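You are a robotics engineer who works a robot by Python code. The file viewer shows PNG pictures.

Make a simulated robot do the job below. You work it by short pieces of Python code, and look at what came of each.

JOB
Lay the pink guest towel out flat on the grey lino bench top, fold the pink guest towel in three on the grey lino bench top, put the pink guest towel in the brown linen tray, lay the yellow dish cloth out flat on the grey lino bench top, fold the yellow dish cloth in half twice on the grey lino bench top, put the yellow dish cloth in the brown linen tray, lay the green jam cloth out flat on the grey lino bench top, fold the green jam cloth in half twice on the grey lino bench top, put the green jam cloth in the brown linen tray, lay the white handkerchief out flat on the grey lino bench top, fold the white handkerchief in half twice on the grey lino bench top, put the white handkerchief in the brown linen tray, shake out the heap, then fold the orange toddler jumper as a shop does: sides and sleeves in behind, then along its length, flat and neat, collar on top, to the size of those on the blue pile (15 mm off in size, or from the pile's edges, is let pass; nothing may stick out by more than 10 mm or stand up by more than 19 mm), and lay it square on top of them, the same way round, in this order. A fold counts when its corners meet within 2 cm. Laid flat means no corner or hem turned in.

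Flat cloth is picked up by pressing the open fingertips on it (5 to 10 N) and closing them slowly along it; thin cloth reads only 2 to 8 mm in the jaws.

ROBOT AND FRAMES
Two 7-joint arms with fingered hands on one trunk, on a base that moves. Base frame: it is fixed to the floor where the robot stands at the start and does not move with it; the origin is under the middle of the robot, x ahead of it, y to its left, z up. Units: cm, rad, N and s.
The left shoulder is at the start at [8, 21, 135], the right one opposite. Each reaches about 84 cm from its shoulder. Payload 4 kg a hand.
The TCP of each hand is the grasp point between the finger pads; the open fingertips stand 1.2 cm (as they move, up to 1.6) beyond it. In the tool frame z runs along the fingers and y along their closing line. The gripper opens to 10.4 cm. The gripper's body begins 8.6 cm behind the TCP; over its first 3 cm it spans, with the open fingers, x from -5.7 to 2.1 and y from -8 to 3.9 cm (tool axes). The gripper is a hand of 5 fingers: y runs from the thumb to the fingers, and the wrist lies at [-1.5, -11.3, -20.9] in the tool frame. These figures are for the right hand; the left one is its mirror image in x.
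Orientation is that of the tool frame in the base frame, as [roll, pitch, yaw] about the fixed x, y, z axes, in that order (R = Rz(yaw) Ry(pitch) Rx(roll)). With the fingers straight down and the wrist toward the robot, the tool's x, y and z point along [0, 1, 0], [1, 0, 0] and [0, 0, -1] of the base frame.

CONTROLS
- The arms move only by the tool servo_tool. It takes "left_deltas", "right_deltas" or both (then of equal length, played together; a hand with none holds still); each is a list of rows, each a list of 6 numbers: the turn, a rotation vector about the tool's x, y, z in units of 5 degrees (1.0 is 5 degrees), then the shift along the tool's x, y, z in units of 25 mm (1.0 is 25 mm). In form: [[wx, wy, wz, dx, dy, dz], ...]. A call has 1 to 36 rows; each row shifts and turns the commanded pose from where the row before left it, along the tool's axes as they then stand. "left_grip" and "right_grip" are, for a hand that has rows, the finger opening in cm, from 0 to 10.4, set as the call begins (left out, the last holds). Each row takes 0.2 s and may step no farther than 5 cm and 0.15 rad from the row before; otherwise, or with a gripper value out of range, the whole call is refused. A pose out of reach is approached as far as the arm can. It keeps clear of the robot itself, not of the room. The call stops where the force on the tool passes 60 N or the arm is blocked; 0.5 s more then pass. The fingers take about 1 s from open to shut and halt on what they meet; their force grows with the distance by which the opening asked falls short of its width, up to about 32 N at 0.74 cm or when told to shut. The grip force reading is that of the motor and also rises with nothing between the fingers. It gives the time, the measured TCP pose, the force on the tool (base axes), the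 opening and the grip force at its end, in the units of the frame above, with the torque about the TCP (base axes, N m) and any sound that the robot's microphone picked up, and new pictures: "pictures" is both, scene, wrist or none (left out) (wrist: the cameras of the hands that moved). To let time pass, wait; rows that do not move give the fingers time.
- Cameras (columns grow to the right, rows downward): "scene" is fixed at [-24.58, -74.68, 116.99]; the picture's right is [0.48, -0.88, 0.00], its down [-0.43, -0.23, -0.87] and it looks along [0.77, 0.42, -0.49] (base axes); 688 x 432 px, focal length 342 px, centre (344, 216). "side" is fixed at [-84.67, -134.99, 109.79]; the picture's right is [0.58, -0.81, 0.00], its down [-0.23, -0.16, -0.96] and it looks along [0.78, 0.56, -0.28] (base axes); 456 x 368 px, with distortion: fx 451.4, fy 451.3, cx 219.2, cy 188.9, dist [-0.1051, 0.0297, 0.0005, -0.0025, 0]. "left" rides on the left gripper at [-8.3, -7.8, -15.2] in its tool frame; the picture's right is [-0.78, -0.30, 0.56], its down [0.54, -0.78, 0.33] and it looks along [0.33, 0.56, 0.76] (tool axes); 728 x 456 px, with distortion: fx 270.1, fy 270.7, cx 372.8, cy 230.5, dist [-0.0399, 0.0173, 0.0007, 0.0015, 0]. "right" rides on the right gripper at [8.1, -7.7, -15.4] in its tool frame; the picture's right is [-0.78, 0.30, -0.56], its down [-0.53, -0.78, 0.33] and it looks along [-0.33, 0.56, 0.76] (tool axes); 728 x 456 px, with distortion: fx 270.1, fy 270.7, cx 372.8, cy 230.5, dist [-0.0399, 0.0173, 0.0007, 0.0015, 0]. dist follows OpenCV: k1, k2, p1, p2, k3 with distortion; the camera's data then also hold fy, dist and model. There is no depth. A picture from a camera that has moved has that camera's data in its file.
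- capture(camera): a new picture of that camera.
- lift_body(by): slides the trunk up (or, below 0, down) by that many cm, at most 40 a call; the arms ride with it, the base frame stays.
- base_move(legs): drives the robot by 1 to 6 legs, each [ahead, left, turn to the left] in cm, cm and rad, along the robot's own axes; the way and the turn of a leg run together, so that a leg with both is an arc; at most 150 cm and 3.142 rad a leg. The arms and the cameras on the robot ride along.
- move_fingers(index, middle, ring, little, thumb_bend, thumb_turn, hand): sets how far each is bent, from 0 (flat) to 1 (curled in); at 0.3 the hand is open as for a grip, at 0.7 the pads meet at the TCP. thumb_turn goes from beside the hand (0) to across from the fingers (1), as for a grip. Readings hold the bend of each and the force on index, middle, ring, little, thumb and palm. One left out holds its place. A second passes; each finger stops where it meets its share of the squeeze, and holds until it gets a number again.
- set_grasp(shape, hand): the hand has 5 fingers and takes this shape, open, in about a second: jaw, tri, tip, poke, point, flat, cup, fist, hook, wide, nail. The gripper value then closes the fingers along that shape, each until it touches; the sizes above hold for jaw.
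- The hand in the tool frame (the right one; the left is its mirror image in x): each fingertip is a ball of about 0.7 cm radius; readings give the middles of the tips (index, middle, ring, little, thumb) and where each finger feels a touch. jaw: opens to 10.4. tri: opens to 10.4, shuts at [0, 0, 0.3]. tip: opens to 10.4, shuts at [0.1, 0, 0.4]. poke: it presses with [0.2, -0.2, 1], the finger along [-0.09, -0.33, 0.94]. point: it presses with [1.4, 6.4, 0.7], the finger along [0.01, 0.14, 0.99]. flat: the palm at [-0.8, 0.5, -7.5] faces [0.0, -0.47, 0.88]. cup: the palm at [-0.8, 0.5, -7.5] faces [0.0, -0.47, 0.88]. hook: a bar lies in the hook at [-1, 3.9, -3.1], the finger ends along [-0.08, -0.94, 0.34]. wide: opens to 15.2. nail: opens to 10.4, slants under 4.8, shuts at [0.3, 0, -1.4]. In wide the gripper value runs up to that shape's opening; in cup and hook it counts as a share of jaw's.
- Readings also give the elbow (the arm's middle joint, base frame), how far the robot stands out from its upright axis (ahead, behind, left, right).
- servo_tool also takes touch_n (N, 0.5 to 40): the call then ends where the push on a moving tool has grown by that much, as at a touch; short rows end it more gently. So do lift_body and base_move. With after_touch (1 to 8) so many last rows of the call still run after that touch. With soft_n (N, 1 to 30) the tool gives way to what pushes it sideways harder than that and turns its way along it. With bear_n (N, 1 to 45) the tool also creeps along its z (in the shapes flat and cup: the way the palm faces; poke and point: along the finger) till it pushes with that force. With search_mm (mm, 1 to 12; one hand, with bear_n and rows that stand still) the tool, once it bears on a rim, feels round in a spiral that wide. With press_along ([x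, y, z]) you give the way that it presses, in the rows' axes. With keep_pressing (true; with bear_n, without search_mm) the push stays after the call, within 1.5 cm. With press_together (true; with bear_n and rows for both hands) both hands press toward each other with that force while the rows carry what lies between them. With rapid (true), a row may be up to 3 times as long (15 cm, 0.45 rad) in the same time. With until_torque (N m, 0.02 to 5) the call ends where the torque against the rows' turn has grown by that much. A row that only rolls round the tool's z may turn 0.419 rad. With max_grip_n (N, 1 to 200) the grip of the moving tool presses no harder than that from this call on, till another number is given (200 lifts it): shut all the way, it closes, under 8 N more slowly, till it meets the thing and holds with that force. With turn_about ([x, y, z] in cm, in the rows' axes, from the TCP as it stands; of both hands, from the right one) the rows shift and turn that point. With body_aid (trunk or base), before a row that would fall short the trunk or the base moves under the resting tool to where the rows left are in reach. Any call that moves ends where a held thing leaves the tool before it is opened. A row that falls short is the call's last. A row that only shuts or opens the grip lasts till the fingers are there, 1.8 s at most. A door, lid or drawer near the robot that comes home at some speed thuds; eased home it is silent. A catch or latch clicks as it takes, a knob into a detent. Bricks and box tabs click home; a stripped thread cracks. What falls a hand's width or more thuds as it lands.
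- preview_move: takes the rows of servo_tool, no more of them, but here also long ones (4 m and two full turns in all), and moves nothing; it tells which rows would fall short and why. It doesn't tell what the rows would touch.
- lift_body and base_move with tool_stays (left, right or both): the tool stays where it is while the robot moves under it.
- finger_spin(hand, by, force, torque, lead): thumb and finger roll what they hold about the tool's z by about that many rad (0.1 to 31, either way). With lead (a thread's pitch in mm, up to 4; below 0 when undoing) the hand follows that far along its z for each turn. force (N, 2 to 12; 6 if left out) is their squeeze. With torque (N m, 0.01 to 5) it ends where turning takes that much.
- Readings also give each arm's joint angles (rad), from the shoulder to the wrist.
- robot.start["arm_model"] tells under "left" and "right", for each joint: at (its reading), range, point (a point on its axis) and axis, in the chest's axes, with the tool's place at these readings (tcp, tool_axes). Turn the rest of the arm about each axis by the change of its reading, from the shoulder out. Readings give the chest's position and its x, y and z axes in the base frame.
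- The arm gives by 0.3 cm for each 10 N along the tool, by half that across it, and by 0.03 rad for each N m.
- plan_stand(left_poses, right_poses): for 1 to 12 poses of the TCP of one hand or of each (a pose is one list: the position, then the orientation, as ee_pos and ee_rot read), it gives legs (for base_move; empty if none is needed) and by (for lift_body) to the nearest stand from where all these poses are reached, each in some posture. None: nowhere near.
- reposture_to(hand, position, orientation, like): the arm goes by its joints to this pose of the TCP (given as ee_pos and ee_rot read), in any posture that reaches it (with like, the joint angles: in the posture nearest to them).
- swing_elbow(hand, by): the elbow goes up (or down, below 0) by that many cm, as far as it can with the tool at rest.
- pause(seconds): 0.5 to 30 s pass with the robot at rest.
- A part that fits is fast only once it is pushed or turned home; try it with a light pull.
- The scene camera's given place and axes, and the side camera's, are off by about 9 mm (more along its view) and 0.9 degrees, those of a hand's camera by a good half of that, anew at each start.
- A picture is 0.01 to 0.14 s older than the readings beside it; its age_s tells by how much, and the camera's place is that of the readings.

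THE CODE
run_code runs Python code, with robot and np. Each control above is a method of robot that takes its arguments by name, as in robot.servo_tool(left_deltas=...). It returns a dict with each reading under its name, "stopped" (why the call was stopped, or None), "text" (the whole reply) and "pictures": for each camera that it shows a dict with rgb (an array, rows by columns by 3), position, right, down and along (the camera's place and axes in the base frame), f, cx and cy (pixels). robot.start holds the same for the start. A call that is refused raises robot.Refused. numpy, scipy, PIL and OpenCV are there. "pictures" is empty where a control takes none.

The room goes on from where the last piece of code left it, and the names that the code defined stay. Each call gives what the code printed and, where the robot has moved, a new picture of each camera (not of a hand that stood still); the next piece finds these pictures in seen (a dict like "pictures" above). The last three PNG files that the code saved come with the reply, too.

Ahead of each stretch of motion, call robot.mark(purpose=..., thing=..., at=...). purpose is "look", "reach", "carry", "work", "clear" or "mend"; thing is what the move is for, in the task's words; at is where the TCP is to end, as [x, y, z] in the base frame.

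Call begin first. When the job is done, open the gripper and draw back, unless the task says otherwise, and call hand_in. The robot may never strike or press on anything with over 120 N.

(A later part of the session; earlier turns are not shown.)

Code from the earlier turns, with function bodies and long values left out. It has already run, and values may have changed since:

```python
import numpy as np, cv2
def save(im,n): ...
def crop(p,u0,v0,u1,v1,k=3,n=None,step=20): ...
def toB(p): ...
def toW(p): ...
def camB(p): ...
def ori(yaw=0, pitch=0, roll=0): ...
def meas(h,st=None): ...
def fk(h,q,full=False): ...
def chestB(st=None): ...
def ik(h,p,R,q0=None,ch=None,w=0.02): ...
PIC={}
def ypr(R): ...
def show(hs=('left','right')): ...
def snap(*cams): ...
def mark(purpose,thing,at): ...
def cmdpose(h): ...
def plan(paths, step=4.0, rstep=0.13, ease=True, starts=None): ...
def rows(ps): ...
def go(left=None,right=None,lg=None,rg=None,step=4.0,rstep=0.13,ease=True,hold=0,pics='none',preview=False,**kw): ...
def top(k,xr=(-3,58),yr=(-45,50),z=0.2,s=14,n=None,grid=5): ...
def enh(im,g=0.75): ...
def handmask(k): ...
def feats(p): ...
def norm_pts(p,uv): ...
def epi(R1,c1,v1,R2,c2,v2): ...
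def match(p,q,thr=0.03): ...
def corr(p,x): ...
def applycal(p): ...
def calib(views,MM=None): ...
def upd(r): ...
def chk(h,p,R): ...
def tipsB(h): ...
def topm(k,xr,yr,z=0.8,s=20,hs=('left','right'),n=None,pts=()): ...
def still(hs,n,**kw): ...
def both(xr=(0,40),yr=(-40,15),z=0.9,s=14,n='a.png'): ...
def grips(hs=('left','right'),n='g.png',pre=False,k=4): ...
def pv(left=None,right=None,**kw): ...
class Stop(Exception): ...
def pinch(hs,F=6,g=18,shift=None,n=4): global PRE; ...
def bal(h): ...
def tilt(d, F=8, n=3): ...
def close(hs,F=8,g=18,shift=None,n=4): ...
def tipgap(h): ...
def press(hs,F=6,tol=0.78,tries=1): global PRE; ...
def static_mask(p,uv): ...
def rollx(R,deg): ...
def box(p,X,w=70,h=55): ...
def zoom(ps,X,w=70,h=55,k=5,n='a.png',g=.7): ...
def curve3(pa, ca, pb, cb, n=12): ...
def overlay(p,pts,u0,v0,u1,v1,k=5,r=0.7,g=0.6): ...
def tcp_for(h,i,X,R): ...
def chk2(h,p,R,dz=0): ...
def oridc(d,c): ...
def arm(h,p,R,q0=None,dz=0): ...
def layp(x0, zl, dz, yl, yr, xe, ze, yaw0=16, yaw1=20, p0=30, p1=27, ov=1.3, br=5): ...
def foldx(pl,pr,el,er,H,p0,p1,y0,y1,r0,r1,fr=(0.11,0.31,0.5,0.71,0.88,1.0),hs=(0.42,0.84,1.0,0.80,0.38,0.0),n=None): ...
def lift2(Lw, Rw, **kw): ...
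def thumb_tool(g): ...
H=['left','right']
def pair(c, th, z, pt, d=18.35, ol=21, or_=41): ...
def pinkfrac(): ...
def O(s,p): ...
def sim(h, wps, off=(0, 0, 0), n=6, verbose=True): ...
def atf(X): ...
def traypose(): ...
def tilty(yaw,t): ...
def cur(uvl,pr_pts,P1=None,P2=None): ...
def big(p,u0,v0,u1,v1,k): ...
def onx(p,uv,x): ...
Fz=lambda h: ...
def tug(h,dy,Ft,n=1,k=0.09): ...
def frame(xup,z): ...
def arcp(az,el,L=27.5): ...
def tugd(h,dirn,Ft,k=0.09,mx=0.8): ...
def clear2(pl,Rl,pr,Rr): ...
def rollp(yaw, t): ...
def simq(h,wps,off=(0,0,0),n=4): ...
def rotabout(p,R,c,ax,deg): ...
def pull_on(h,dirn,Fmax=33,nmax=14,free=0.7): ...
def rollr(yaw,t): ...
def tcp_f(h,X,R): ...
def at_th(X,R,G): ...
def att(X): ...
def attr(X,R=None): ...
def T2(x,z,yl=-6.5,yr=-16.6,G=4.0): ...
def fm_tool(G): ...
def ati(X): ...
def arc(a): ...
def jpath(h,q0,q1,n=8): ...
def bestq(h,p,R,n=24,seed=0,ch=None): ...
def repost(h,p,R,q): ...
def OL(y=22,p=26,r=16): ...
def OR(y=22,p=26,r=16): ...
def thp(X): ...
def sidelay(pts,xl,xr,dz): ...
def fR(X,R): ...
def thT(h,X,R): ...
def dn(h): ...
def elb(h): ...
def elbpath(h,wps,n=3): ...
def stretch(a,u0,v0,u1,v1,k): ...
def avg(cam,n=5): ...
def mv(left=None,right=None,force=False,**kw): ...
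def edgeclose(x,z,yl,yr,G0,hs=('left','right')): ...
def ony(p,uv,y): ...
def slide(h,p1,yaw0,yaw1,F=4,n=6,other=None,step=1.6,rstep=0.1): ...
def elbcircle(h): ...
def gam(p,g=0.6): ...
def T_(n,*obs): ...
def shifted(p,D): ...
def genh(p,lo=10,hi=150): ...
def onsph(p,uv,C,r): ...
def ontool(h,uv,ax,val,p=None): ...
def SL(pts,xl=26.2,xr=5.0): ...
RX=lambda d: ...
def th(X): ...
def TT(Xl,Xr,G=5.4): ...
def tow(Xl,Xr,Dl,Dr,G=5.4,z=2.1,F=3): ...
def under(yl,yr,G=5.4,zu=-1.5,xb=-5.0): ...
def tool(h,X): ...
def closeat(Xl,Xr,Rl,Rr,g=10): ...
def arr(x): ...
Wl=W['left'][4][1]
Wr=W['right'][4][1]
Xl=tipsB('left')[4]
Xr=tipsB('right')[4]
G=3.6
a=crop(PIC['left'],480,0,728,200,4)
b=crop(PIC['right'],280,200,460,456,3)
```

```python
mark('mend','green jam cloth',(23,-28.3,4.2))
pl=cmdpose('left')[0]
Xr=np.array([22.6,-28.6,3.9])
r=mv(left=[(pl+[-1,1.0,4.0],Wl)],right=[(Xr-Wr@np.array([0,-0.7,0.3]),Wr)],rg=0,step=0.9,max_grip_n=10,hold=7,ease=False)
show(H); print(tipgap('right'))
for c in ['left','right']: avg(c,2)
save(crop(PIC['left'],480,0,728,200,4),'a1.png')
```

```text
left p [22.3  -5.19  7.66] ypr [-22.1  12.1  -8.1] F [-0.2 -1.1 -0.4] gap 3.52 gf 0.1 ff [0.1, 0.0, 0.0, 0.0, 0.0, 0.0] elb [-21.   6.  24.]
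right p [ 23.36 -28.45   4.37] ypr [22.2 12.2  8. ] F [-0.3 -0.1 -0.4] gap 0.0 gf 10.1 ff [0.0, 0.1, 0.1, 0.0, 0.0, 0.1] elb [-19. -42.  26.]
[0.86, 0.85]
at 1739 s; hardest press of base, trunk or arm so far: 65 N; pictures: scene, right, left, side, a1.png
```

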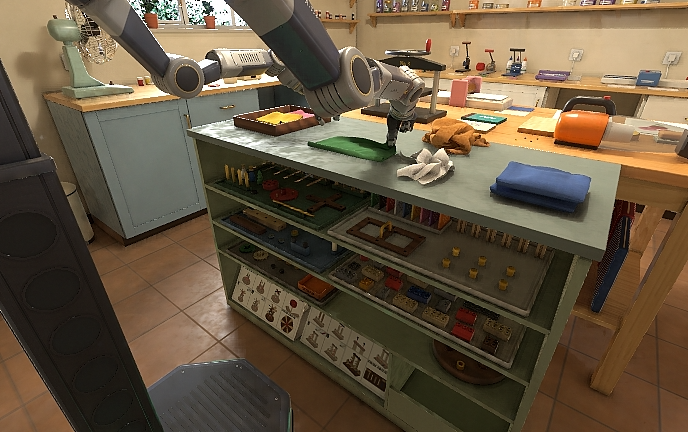

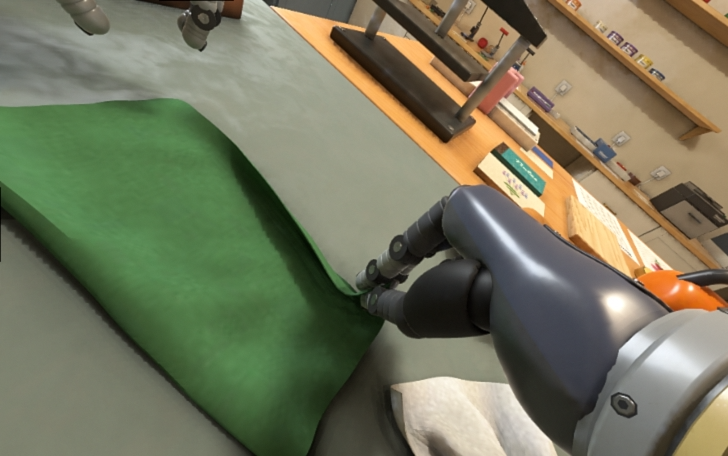

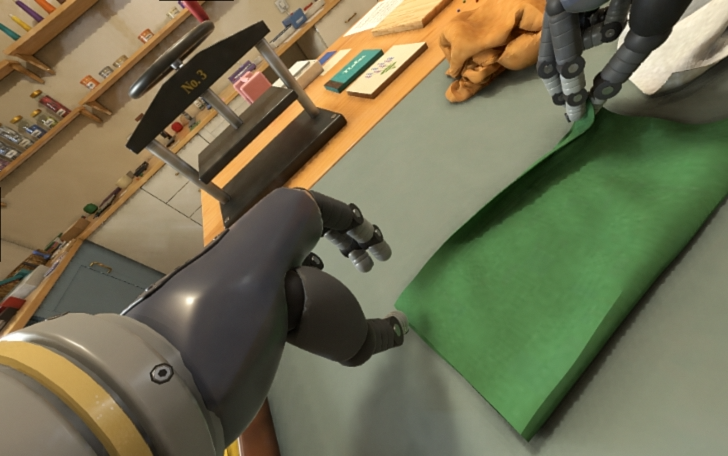

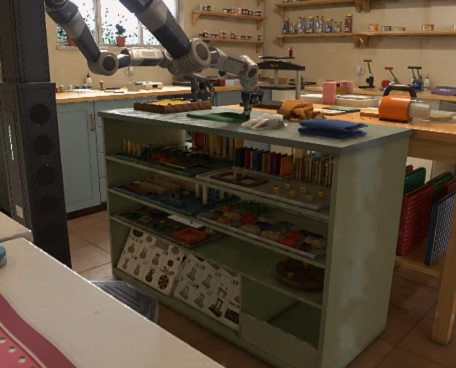

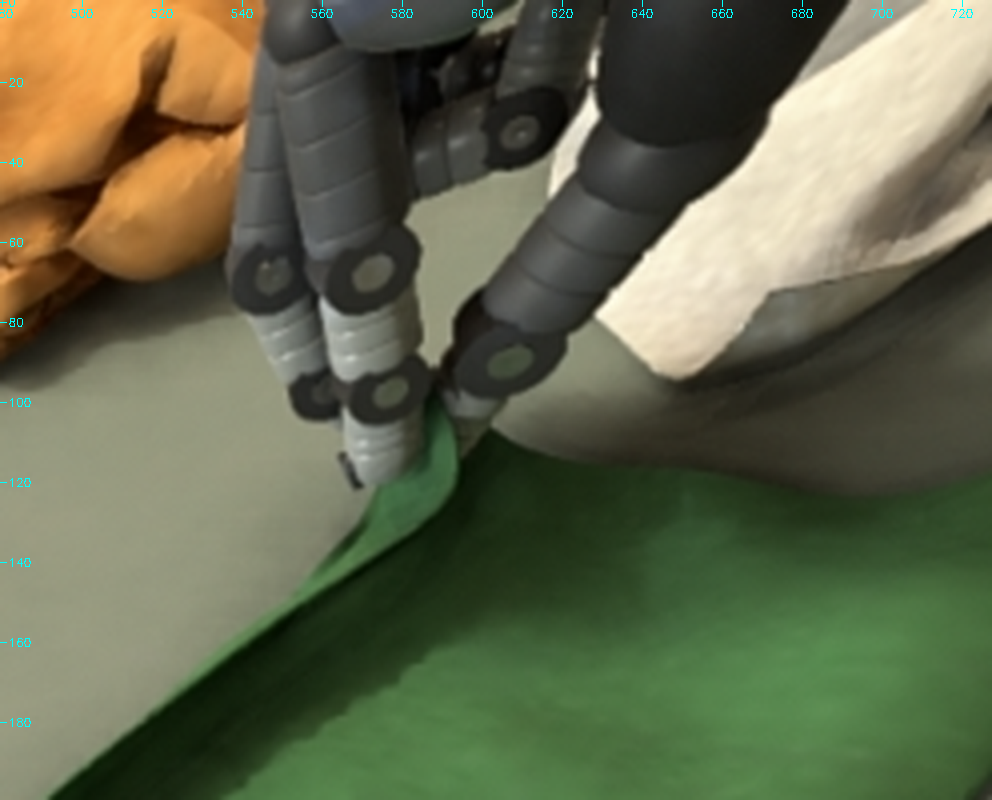

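```python
mark('mend','green jam cloth',(14.5,-28,10.2))
pl=cmdpose('left')[0]
r=mv(left=[(pl+[-2,0.5,1.5],Wl),(pl+[-3.5,1,3],Wl),(pl+[-5,1,4],Wl)],right=[((21.0,-28.3,7.8),Wr),((17.8,-28.1,9.9),Wr),((14.5,-28,10.4),Wr)],step=1.6)
show(H); print(tipgap('right'))
for c in ['left','right']: avg(c,2)
both((4,30),(-36,2),z=0.9,s=24,n='a1.png')
```

```text
left p [17.41 -4.13 11.67] ypr [-22.1  12.1  -8.1] F [-0.7 -1.   0.1] gap 3.52 gf 0.0 ff [0.1, 0.1, 0.0, 0.0, 0.1, 0.0] elb [-24.   6.  21.]
right p [ 14.52 -28.13  10.29] ypr [21.7 11.6  7.8] F [-0.8 -0.3 -0.6] gap 0.0 gf 10.3 ff [0.1, 0.0, 0.0, 0.0, 0.0, 0.0] elb [-27. -44.  20.]
[0.86, 0.85]
at 1741 s; hardest press of base, trunk or arm so far: 65 N; pictures: scene, right, left, side, a1.png
```

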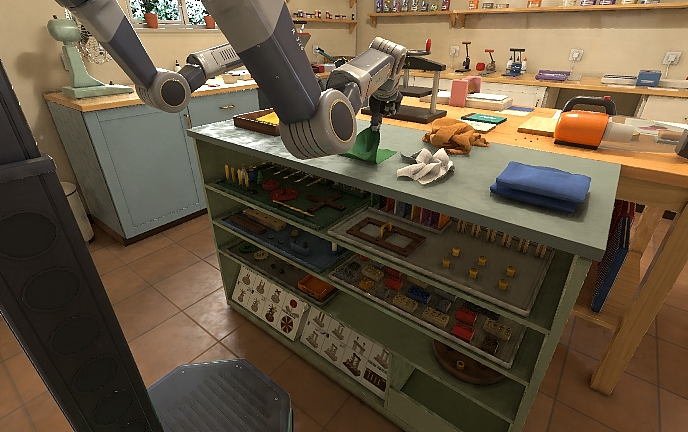

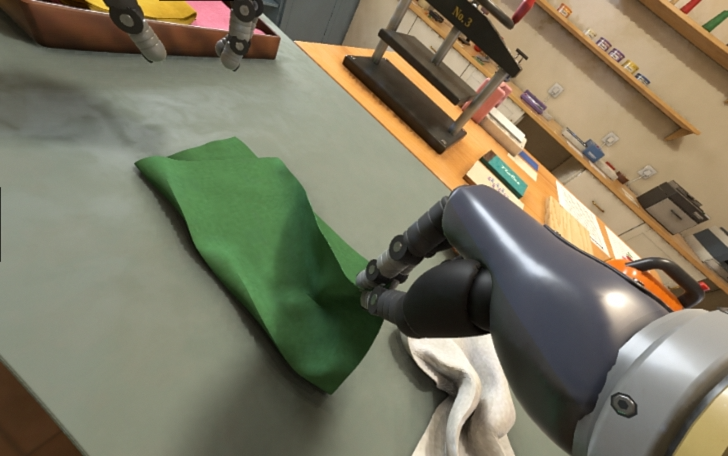

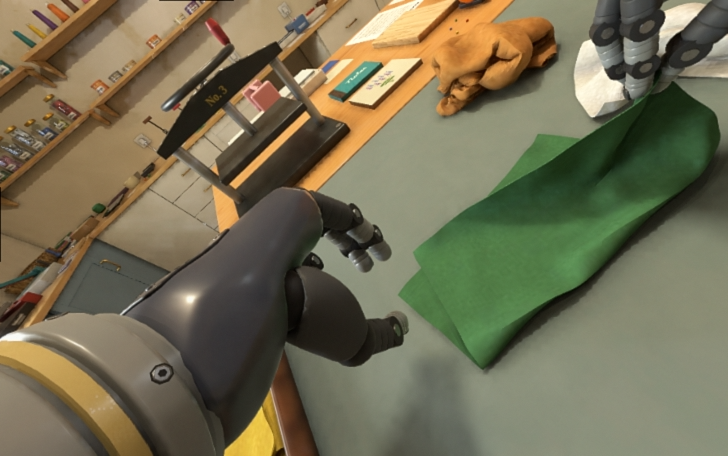

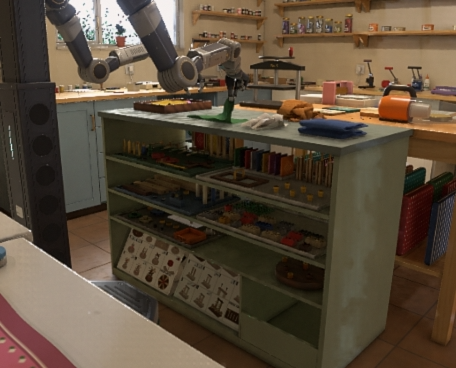

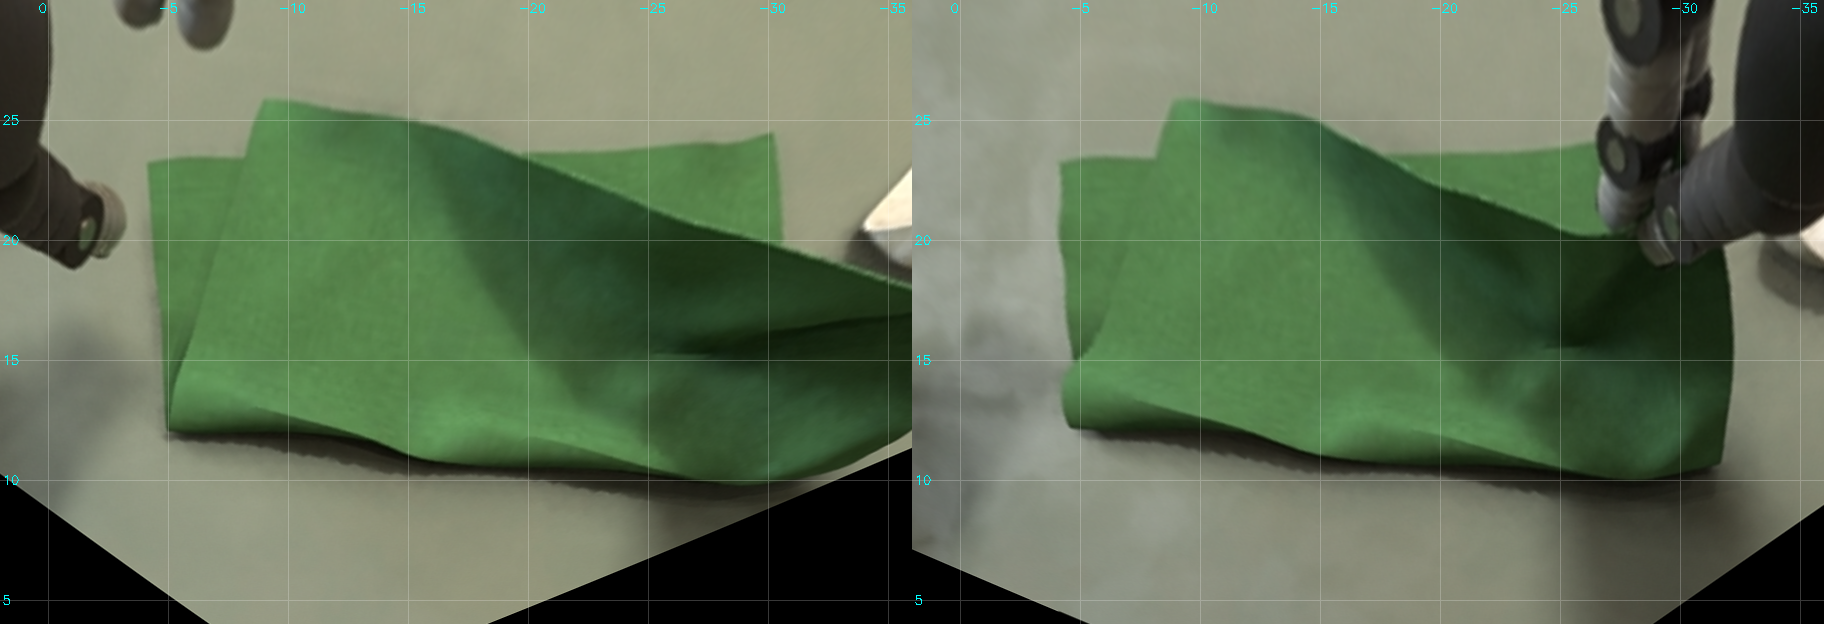

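```python
save(crop(PIC['left'],380,80,680,320,4),'a1.png'); save(crop(PIC['right'],220,120,400,320,4),'b1.png')
```

```text
at 1741 s; hardest press of base, trunk or arm so far: 65 N; pictures: a1.png, b1.png
```

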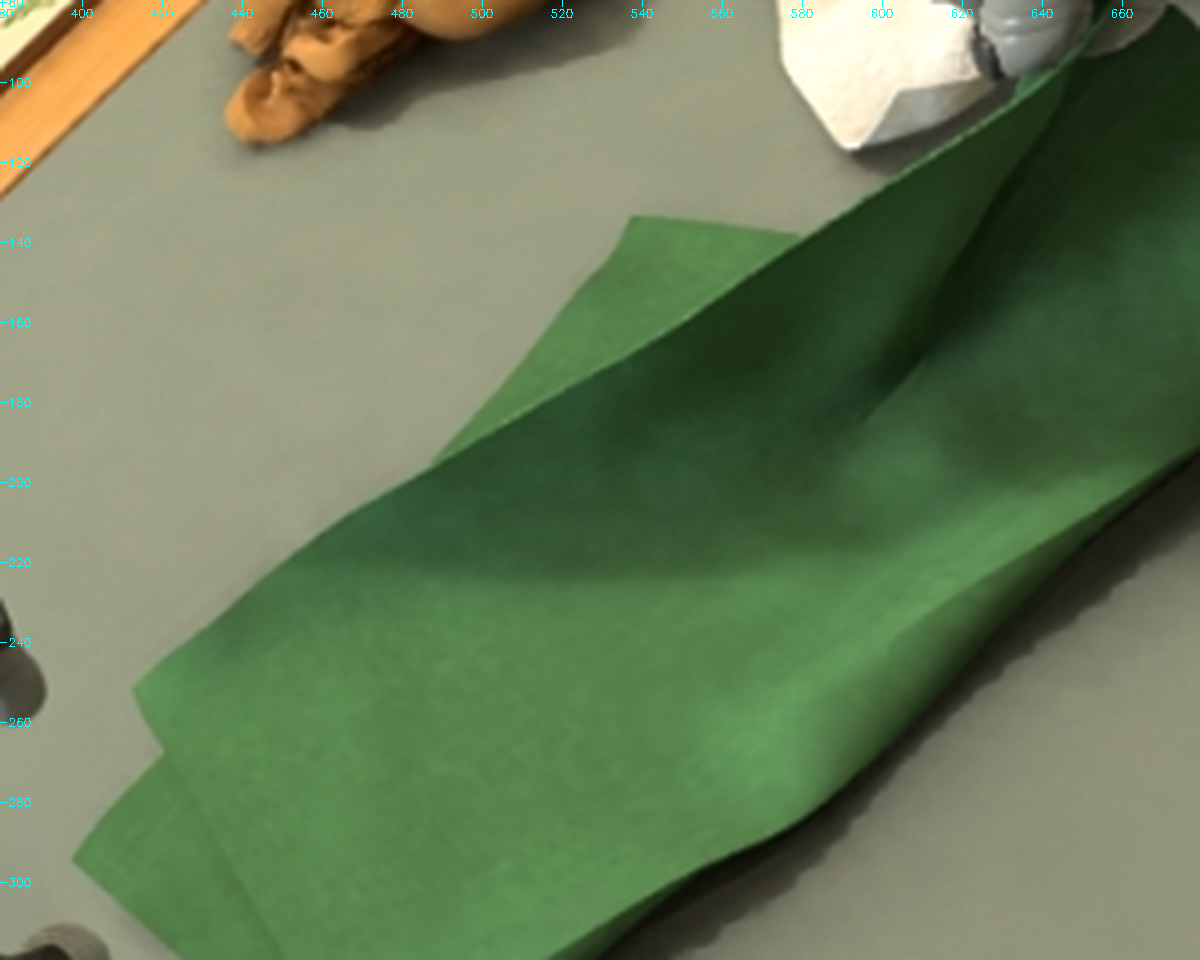

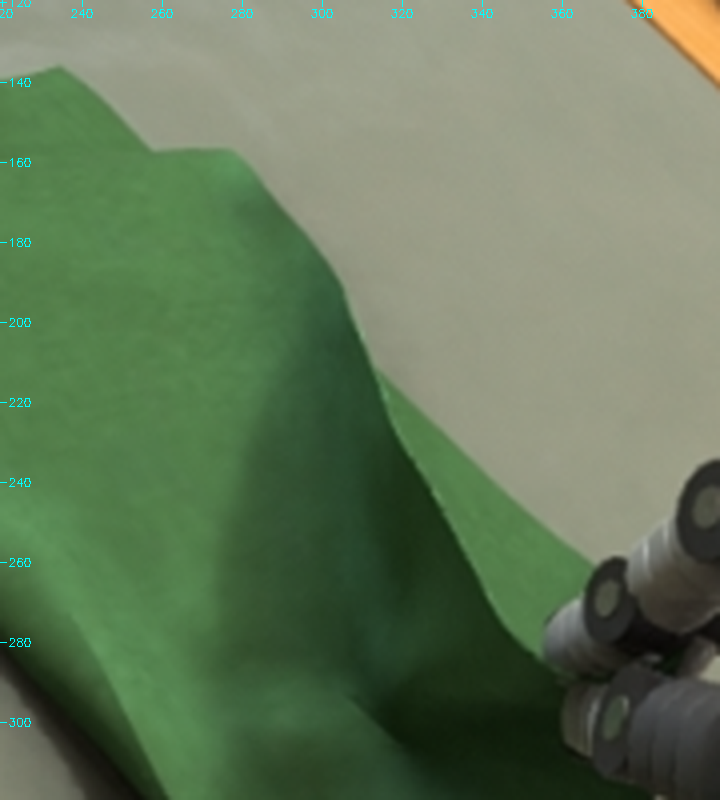

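```python
L,R_=PIC['left'],PIC['right']
T_('c',(L,(413,252)),(R_,(279,157)))
T_('k1',(L,(463,210)),(R_,(305,190)))
T_('k2',(L,(488,196)),(R_,(313,212)))
T_('k2b',(L,(503,187)),(R_,(317,225)))
T_('k3',(L,(548,161)),(R_,(345,277)))
T_('bl',(L,(397.5,294)),(R_,(234,136)))
print(curve3(L,[(413,252),(463,210),(488,196),(548,161),(600,126)],R_,[(279,157),(305,190),(317,225),(345,277),(360,290)],10).round(1))
avg('scene',4); save(crop(PIC['scene'],320,105,420,175,10),'a1.png')
```

```text
c [25.9 -9.   0.9] [0.09, 0.09]
k1 [ 23.1 -15.8   3. ] [0.02, 0.02]
k2 [ 21.8 -18.4   3. ] [0.17, 0.17]
k2b [ 20.9 -19.9   3.2] [0.3, 0.3]
k3 [ 20.  -25.8   1.5] [0.36, 0.36]
bl [23.2 -4.2  1. ] [0.04, 0.04]
[[ 36.7 -10.9 -12.9]
 [ 23.1 -11.2   3.8]
 [ 23.4 -14.2   2.9]
 [ 20.5 -15.3   6. ]
 [ 20.5 -18.1   4.8]
 [ 18.9 -19.5   6. ]
 [ 17.5 -20.7   7. ]
 [ 16.3 -21.7   8. ]
 [ 15.3 -22.6   8.8]
 [ 14.4 -23.4   9.7]]
at 1741 s; hardest press of base, trunk or arm so far: 65 N; pictures: a1.png
```

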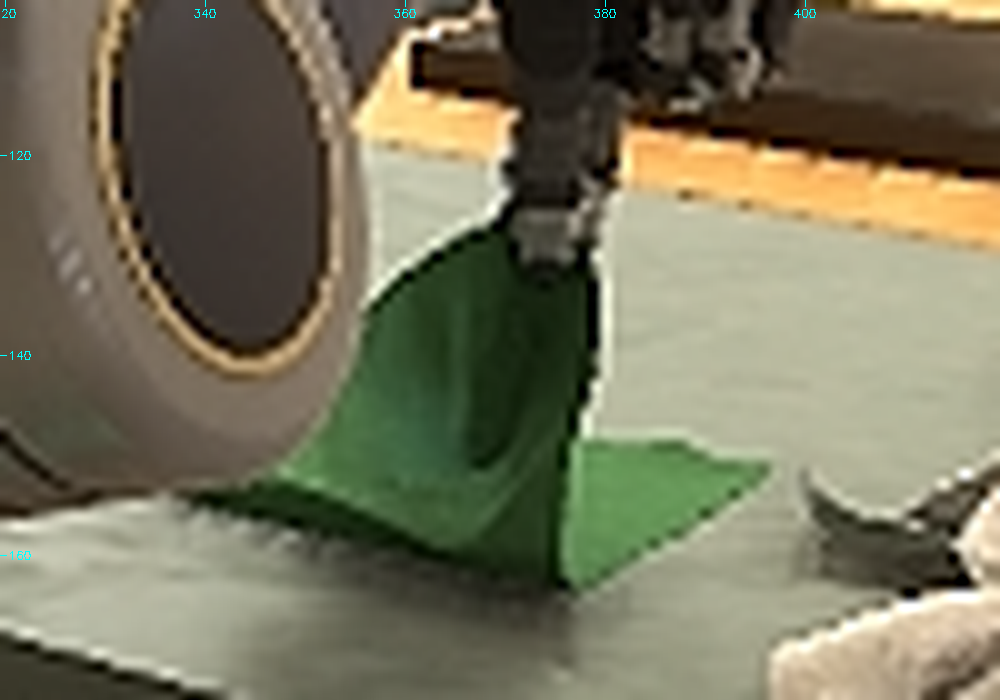

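```python
def at_f(X,R,G): return np.array(X,float)-R@np.array([0,(G+1.5)/2,0.4])
mark('mend','green jam cloth',(21,-15.8,3))
r=upd(robot.base_move(legs=[[8,0,0]],tool_stays='right')); print(r['stopped'])
Rg=ori(-23,-3,0)
w=[(at_f((26.0,-17.2,7.5),Rg,6),Rg),(at_f((25.7,-17.6,2.75),Rg,6),Rg)]
r=mv(left=w,lg=6,step=2.2)
show(H); print(tipsB('left').round(1))
for c in ['left','right']: avg(c,2)
save(crop(PIC['right'],180,80,420,320,4),'b1.png')
```

```text
None
left p [ 22.33 -16.1    3.38] ypr [-23.   -3.    0.2] F [-0.2 -0.4 -0.8] gap 5.82 gf 0.0 ff [0.1, 0.0, 0.1, 0.0, 0.0, 0.1] elb [-15.   1.  23.]
right p [ 14.34 -28.04  10.35] ypr [21.7 11.6  7.8] F [0.3 0.6 0.7] gap 0.0 gf 10.2 ff [0.0, 0.0, 0.0, 0.1, 0.1, 0.0] elb [-26. -42.  17.]
[[ 25.4 -18.4   2.9]
 [ 26.1 -16.7   2.8]
 [ 22.9 -13.6   8.9]
 [ 23.3 -12.6   9.6]
 [ 18.8 -14.6   3.2]]
at 1746 s; hardest press of base, trunk or arm so far: 65 N; pictures: scene, left, side, b1.png
```

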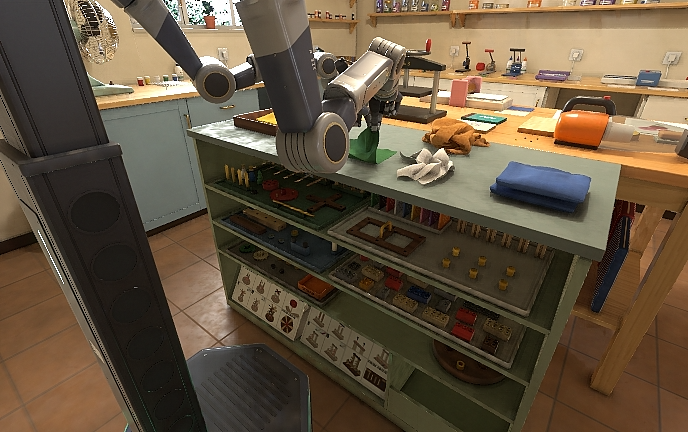

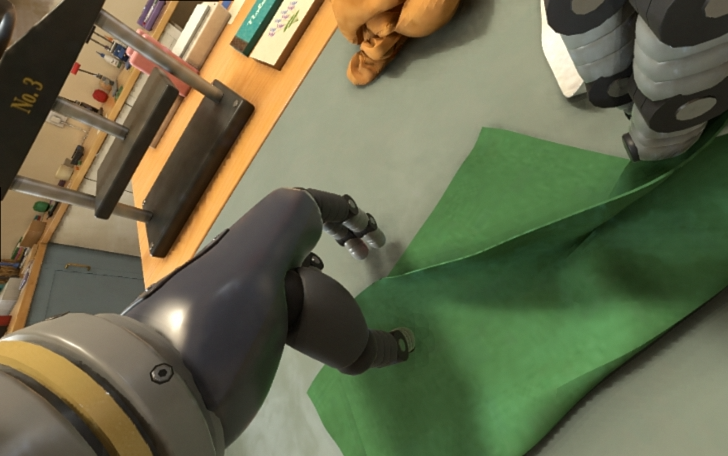

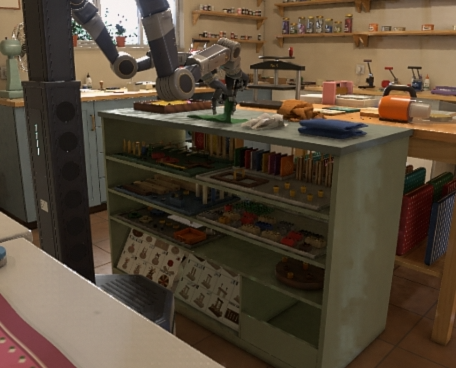

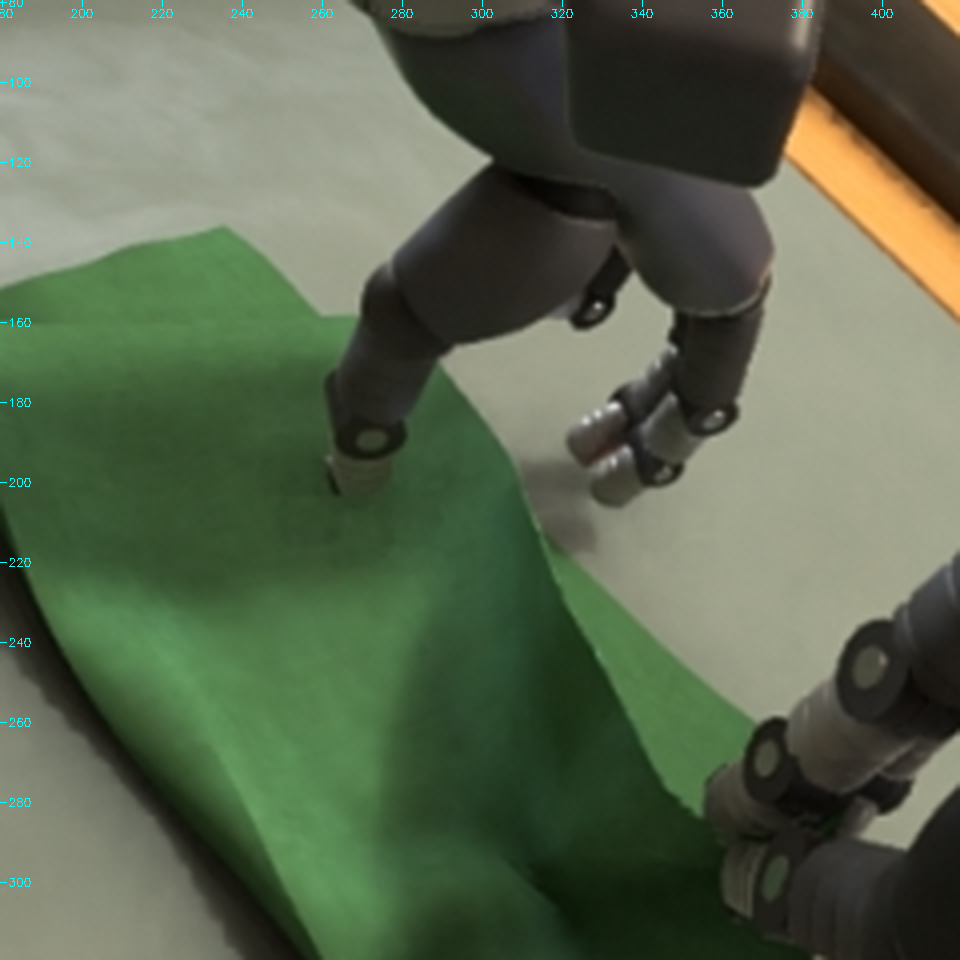

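```python
r=mv(left=[(at_f((22.2,-16.4,2.7),Rg,3.4),Rg)],lg=3.4,step=0.6,ease=False)
r=mv(left=[(at_f((22.9,-13.5,2.7),Rg,3.4),Rg)],step=0.8)
show(['left']); print(tipsB('left').round(1))
for c in ['left','right']: avg(c,2)
save(crop(PIC['right'],180,80,420,320,4),'b1.png')
```

```text
left p [ 20.65 -12.53   3.33] ypr [-23.   -3.    0.2] F [ 0.3 -0.6 -0.6] gap 3.2 gf 0.1 ff [0.0, 0.1, 0.1, 0.0, 0.0, 0.0] elb [-17.   3.  21.]
[[ 22.6 -14.3   2.8]
 [ 23.1 -12.6   2.8]
 [ 21.2 -10.    8.9]
 [ 21.6  -9.1   9.6]
 [ 18.3 -11.5   3.1]]
at 1749 s; hardest press of base, trunk or arm so far: 65 N; pictures: scene, left, side, b1.png
```

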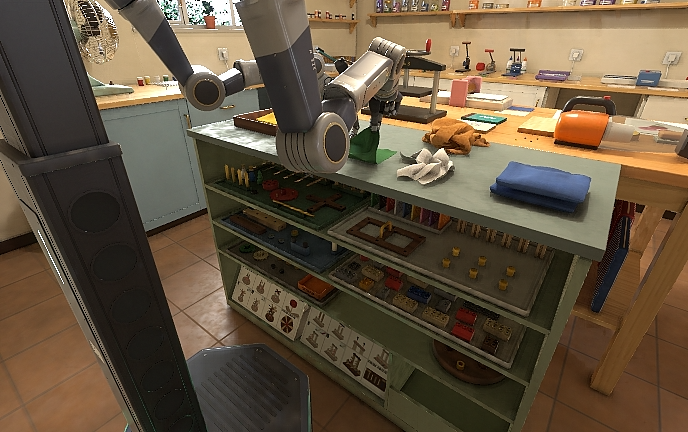

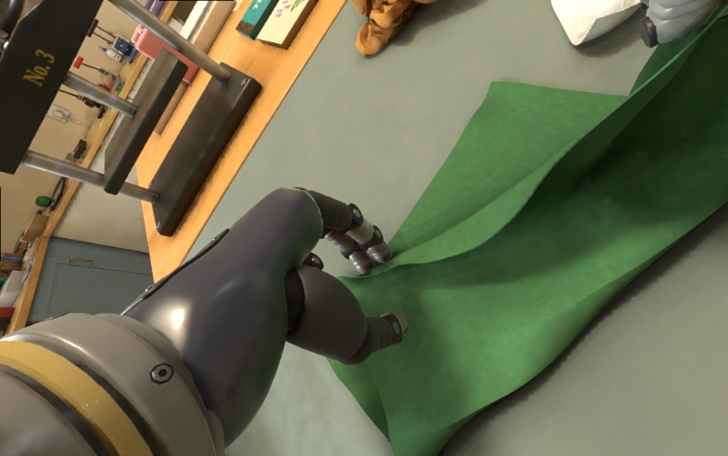

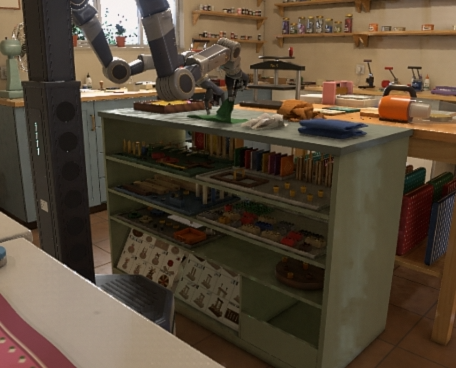

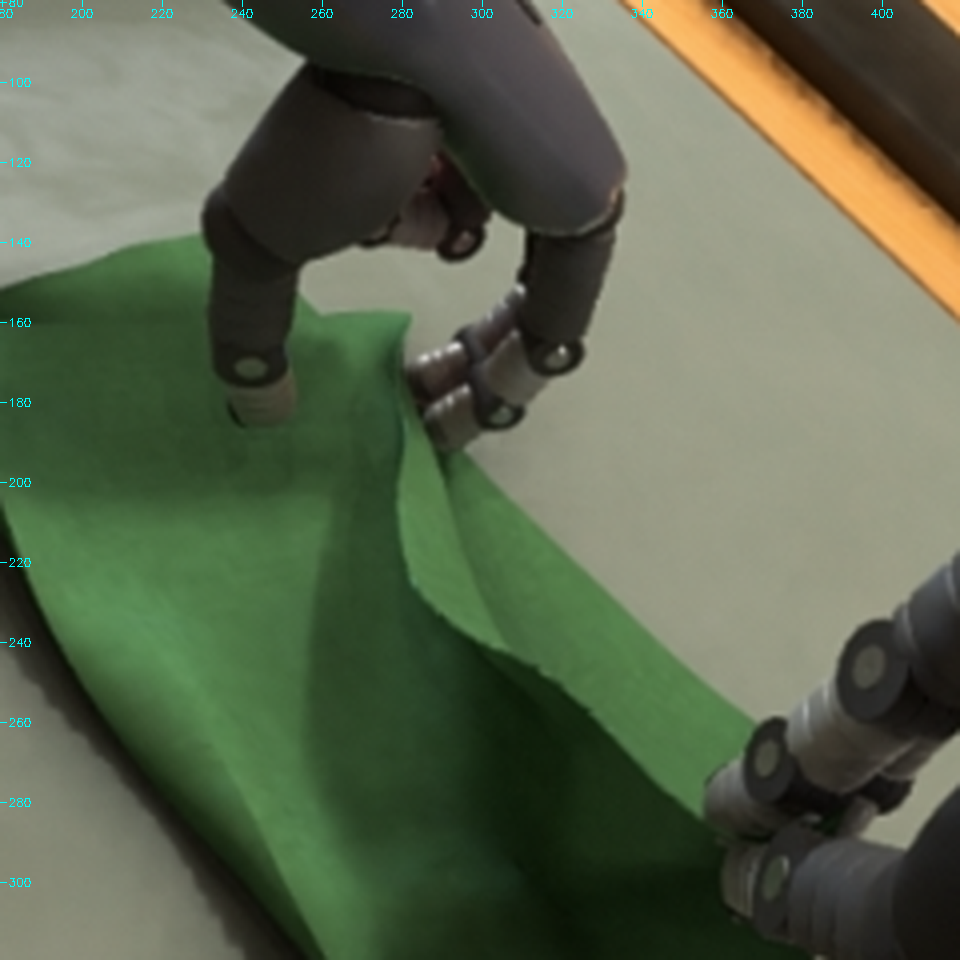

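```python
r=mv(left=[(at_f((22.6,-11.2,2.6),Rg,3.4),Rg)],step=0.8)
show(['left']); print(tipsB('left').round(1))
for c in ['left','right']: avg(c,2)
save(np.hstack([arr(crop(PIC['right'],200,110,340,250,6)),arr(crop(PIC['left'],300,210,440,350,6))]),'b1.png')
```

```text
left p [ 20.36 -10.25   3.12] ypr [-23.2  -2.8  -0.3] F [ 0.2 -0.4  0.7] gap 3.2 gf 0.1 ff [0.0, 0.1, 0.1, 0.0, 0.0, 0.0] elb [-17.   4.  20.]
[[ 22.3 -12.    2.6]
 [ 22.8 -10.4   2.5]
 [ 21.   -7.7   8.7]
 [ 21.4  -6.7   9.4]
 [ 18.   -9.2   2.9]]
at 1751 s; hardest press of base, trunk or arm so far: 65 N; pictures: scene, left, side, b1.png
```

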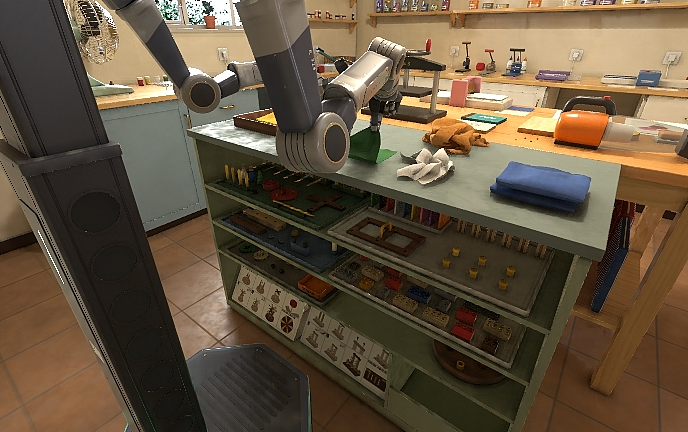

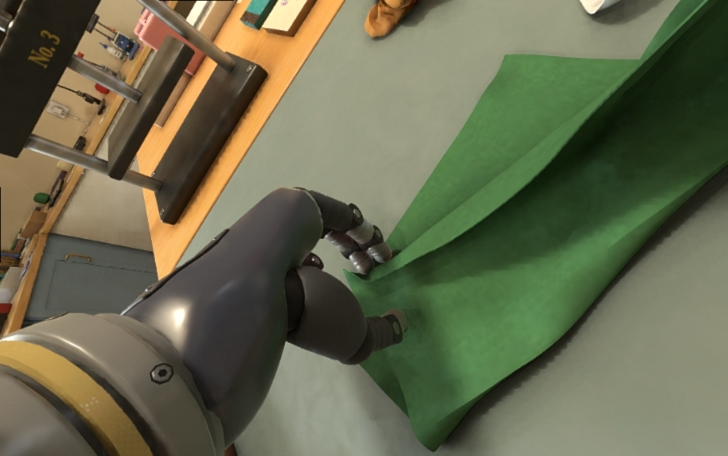

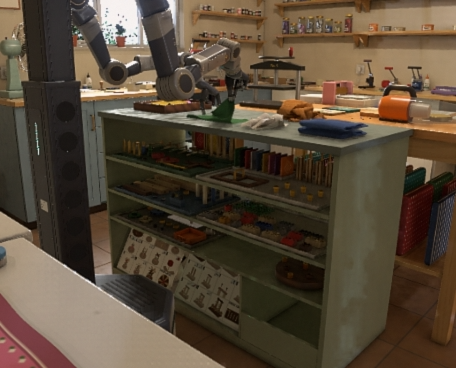

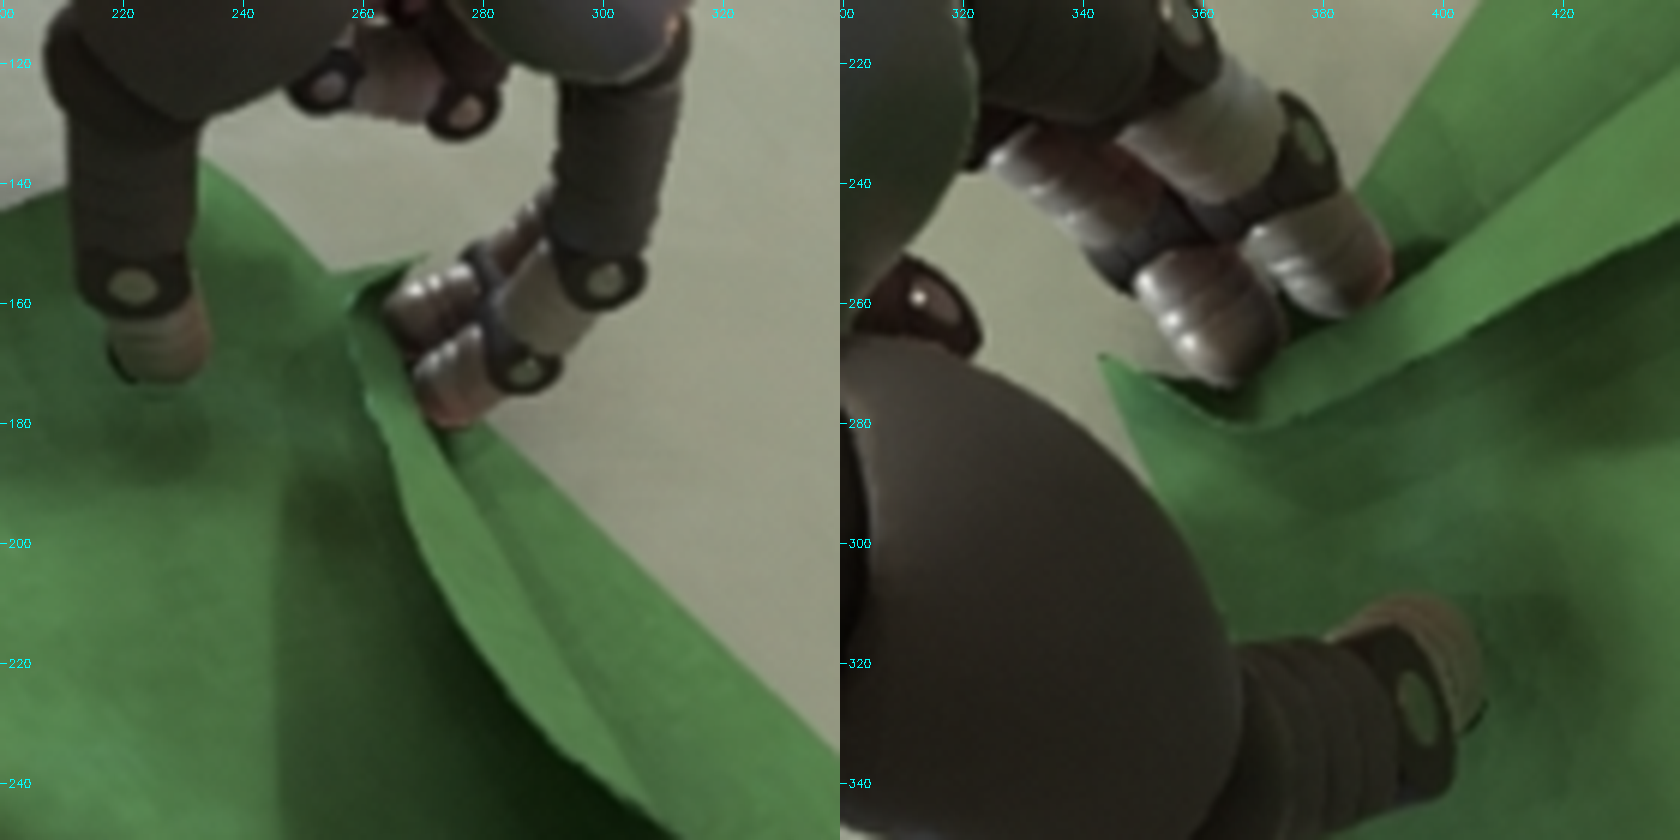

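```python
r=mv(left=[((20.9,-10.5,3.0),Rg)],lg=0,step=0.6,max_grip_n=10,hold=7,ease=False)
show(['left']); print(tipgap('left'))
for c in ['left','right']: avg(c,2)
save(np.hstack([arr(crop(PIC['right'],200,110,340,250,6)),arr(crop(PIC['left'],300,210,440,350,6))]),'b1.png')
```

```text
left p [ 20.89 -10.48   2.76] ypr [-23.1  -2.9  -0.3] F [-0.3  0.2  0.5] gap 0.0 gf 10.1 ff [0.0, 0.1, 0.0, 0.0, 0.0, 0.0] elb [-17.   3.  20.]
[0.79, 0.74]
at 1753 s; hardest press of base, trunk or arm so far: 65 N; pictures: scene, left, side, b1.png
```

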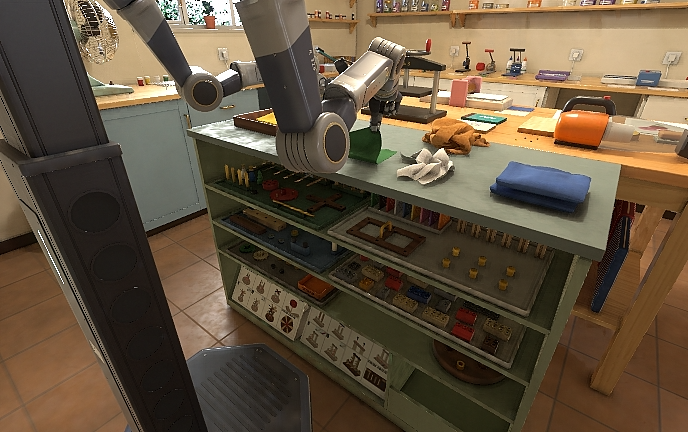

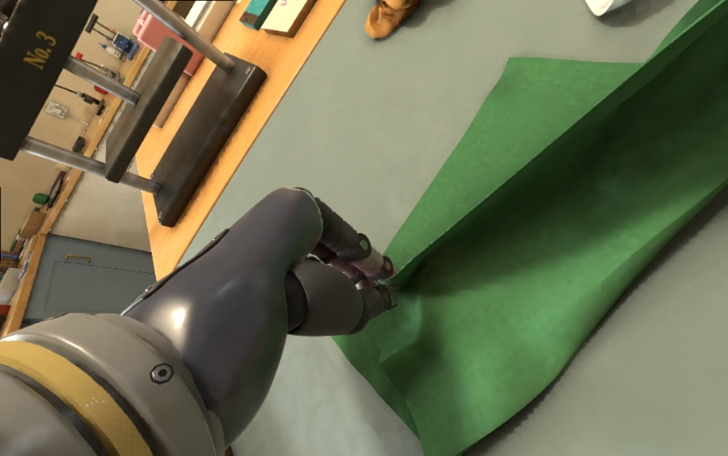

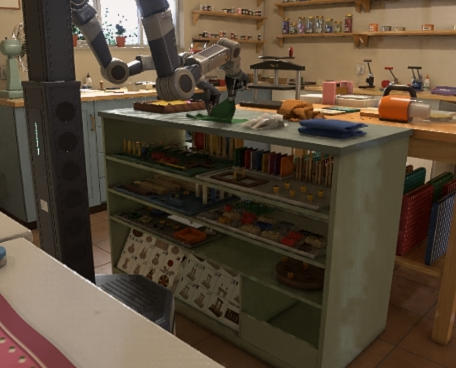

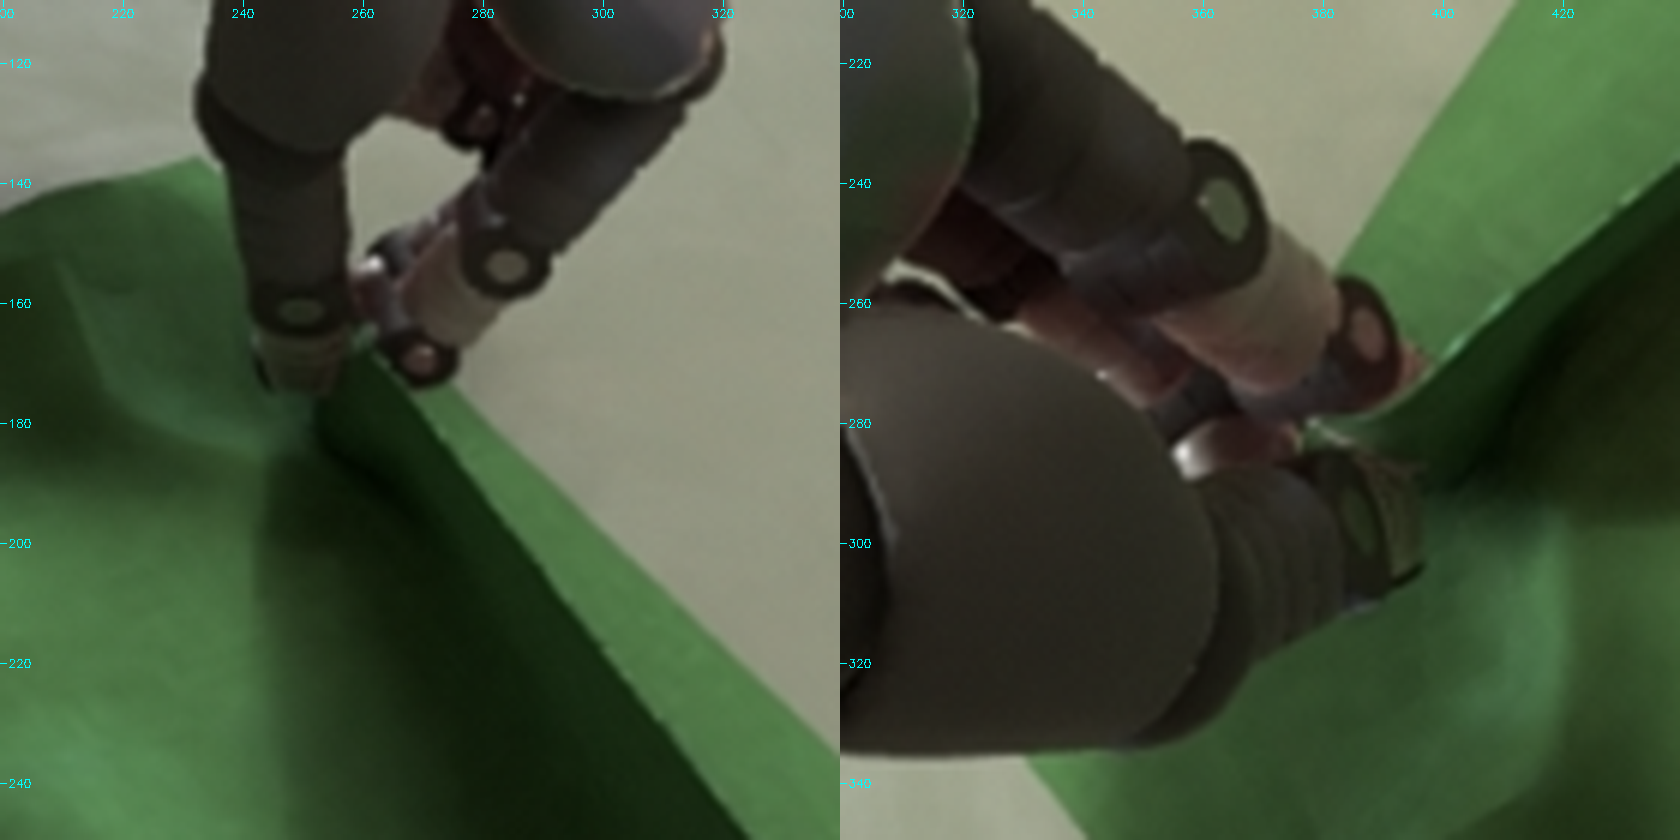

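```python
mark('mend','green jam cloth',(14.3,-7,10.5))
Rm=ori(-22,4,-4)
r=mv(left=[((20.0,-9.6,6.0),Rg),((17.2,-8.0,9.2),Rm),((14.0,-7.0,10.6),Wl)],step=1.6)
show(H); print(tipgap('left'))
for c in ['left','right']: avg(c,2)
both((4,30),(-36,2),z=0.9,s=24,n='a1.png')
```

```text
left p [13.96 -7.27 10.63] ypr [-21.7  11.9  -7.5] F [-0.1 -3.1 -0.5] gap 0.0 gf 9.7 ff [0.0, 0.0, 0.1, 0.0, 0.1, 0.0] elb [-27.   5.  17.]
right p [ 14.42 -27.81  10.33] ypr [21.7 11.8  8.1] F [-0.3  3.9  1.4] gap 0.0 gf 9.9 ff [0.1, 0.0, 0.0, 0.0, 0.1, 0.0] elb [-26. -42.  17.]
[0.87, 0.69]
at 1755 s; hardest press of base, trunk or arm so far: 65 N; pictures: scene, left, side, a1.png
```

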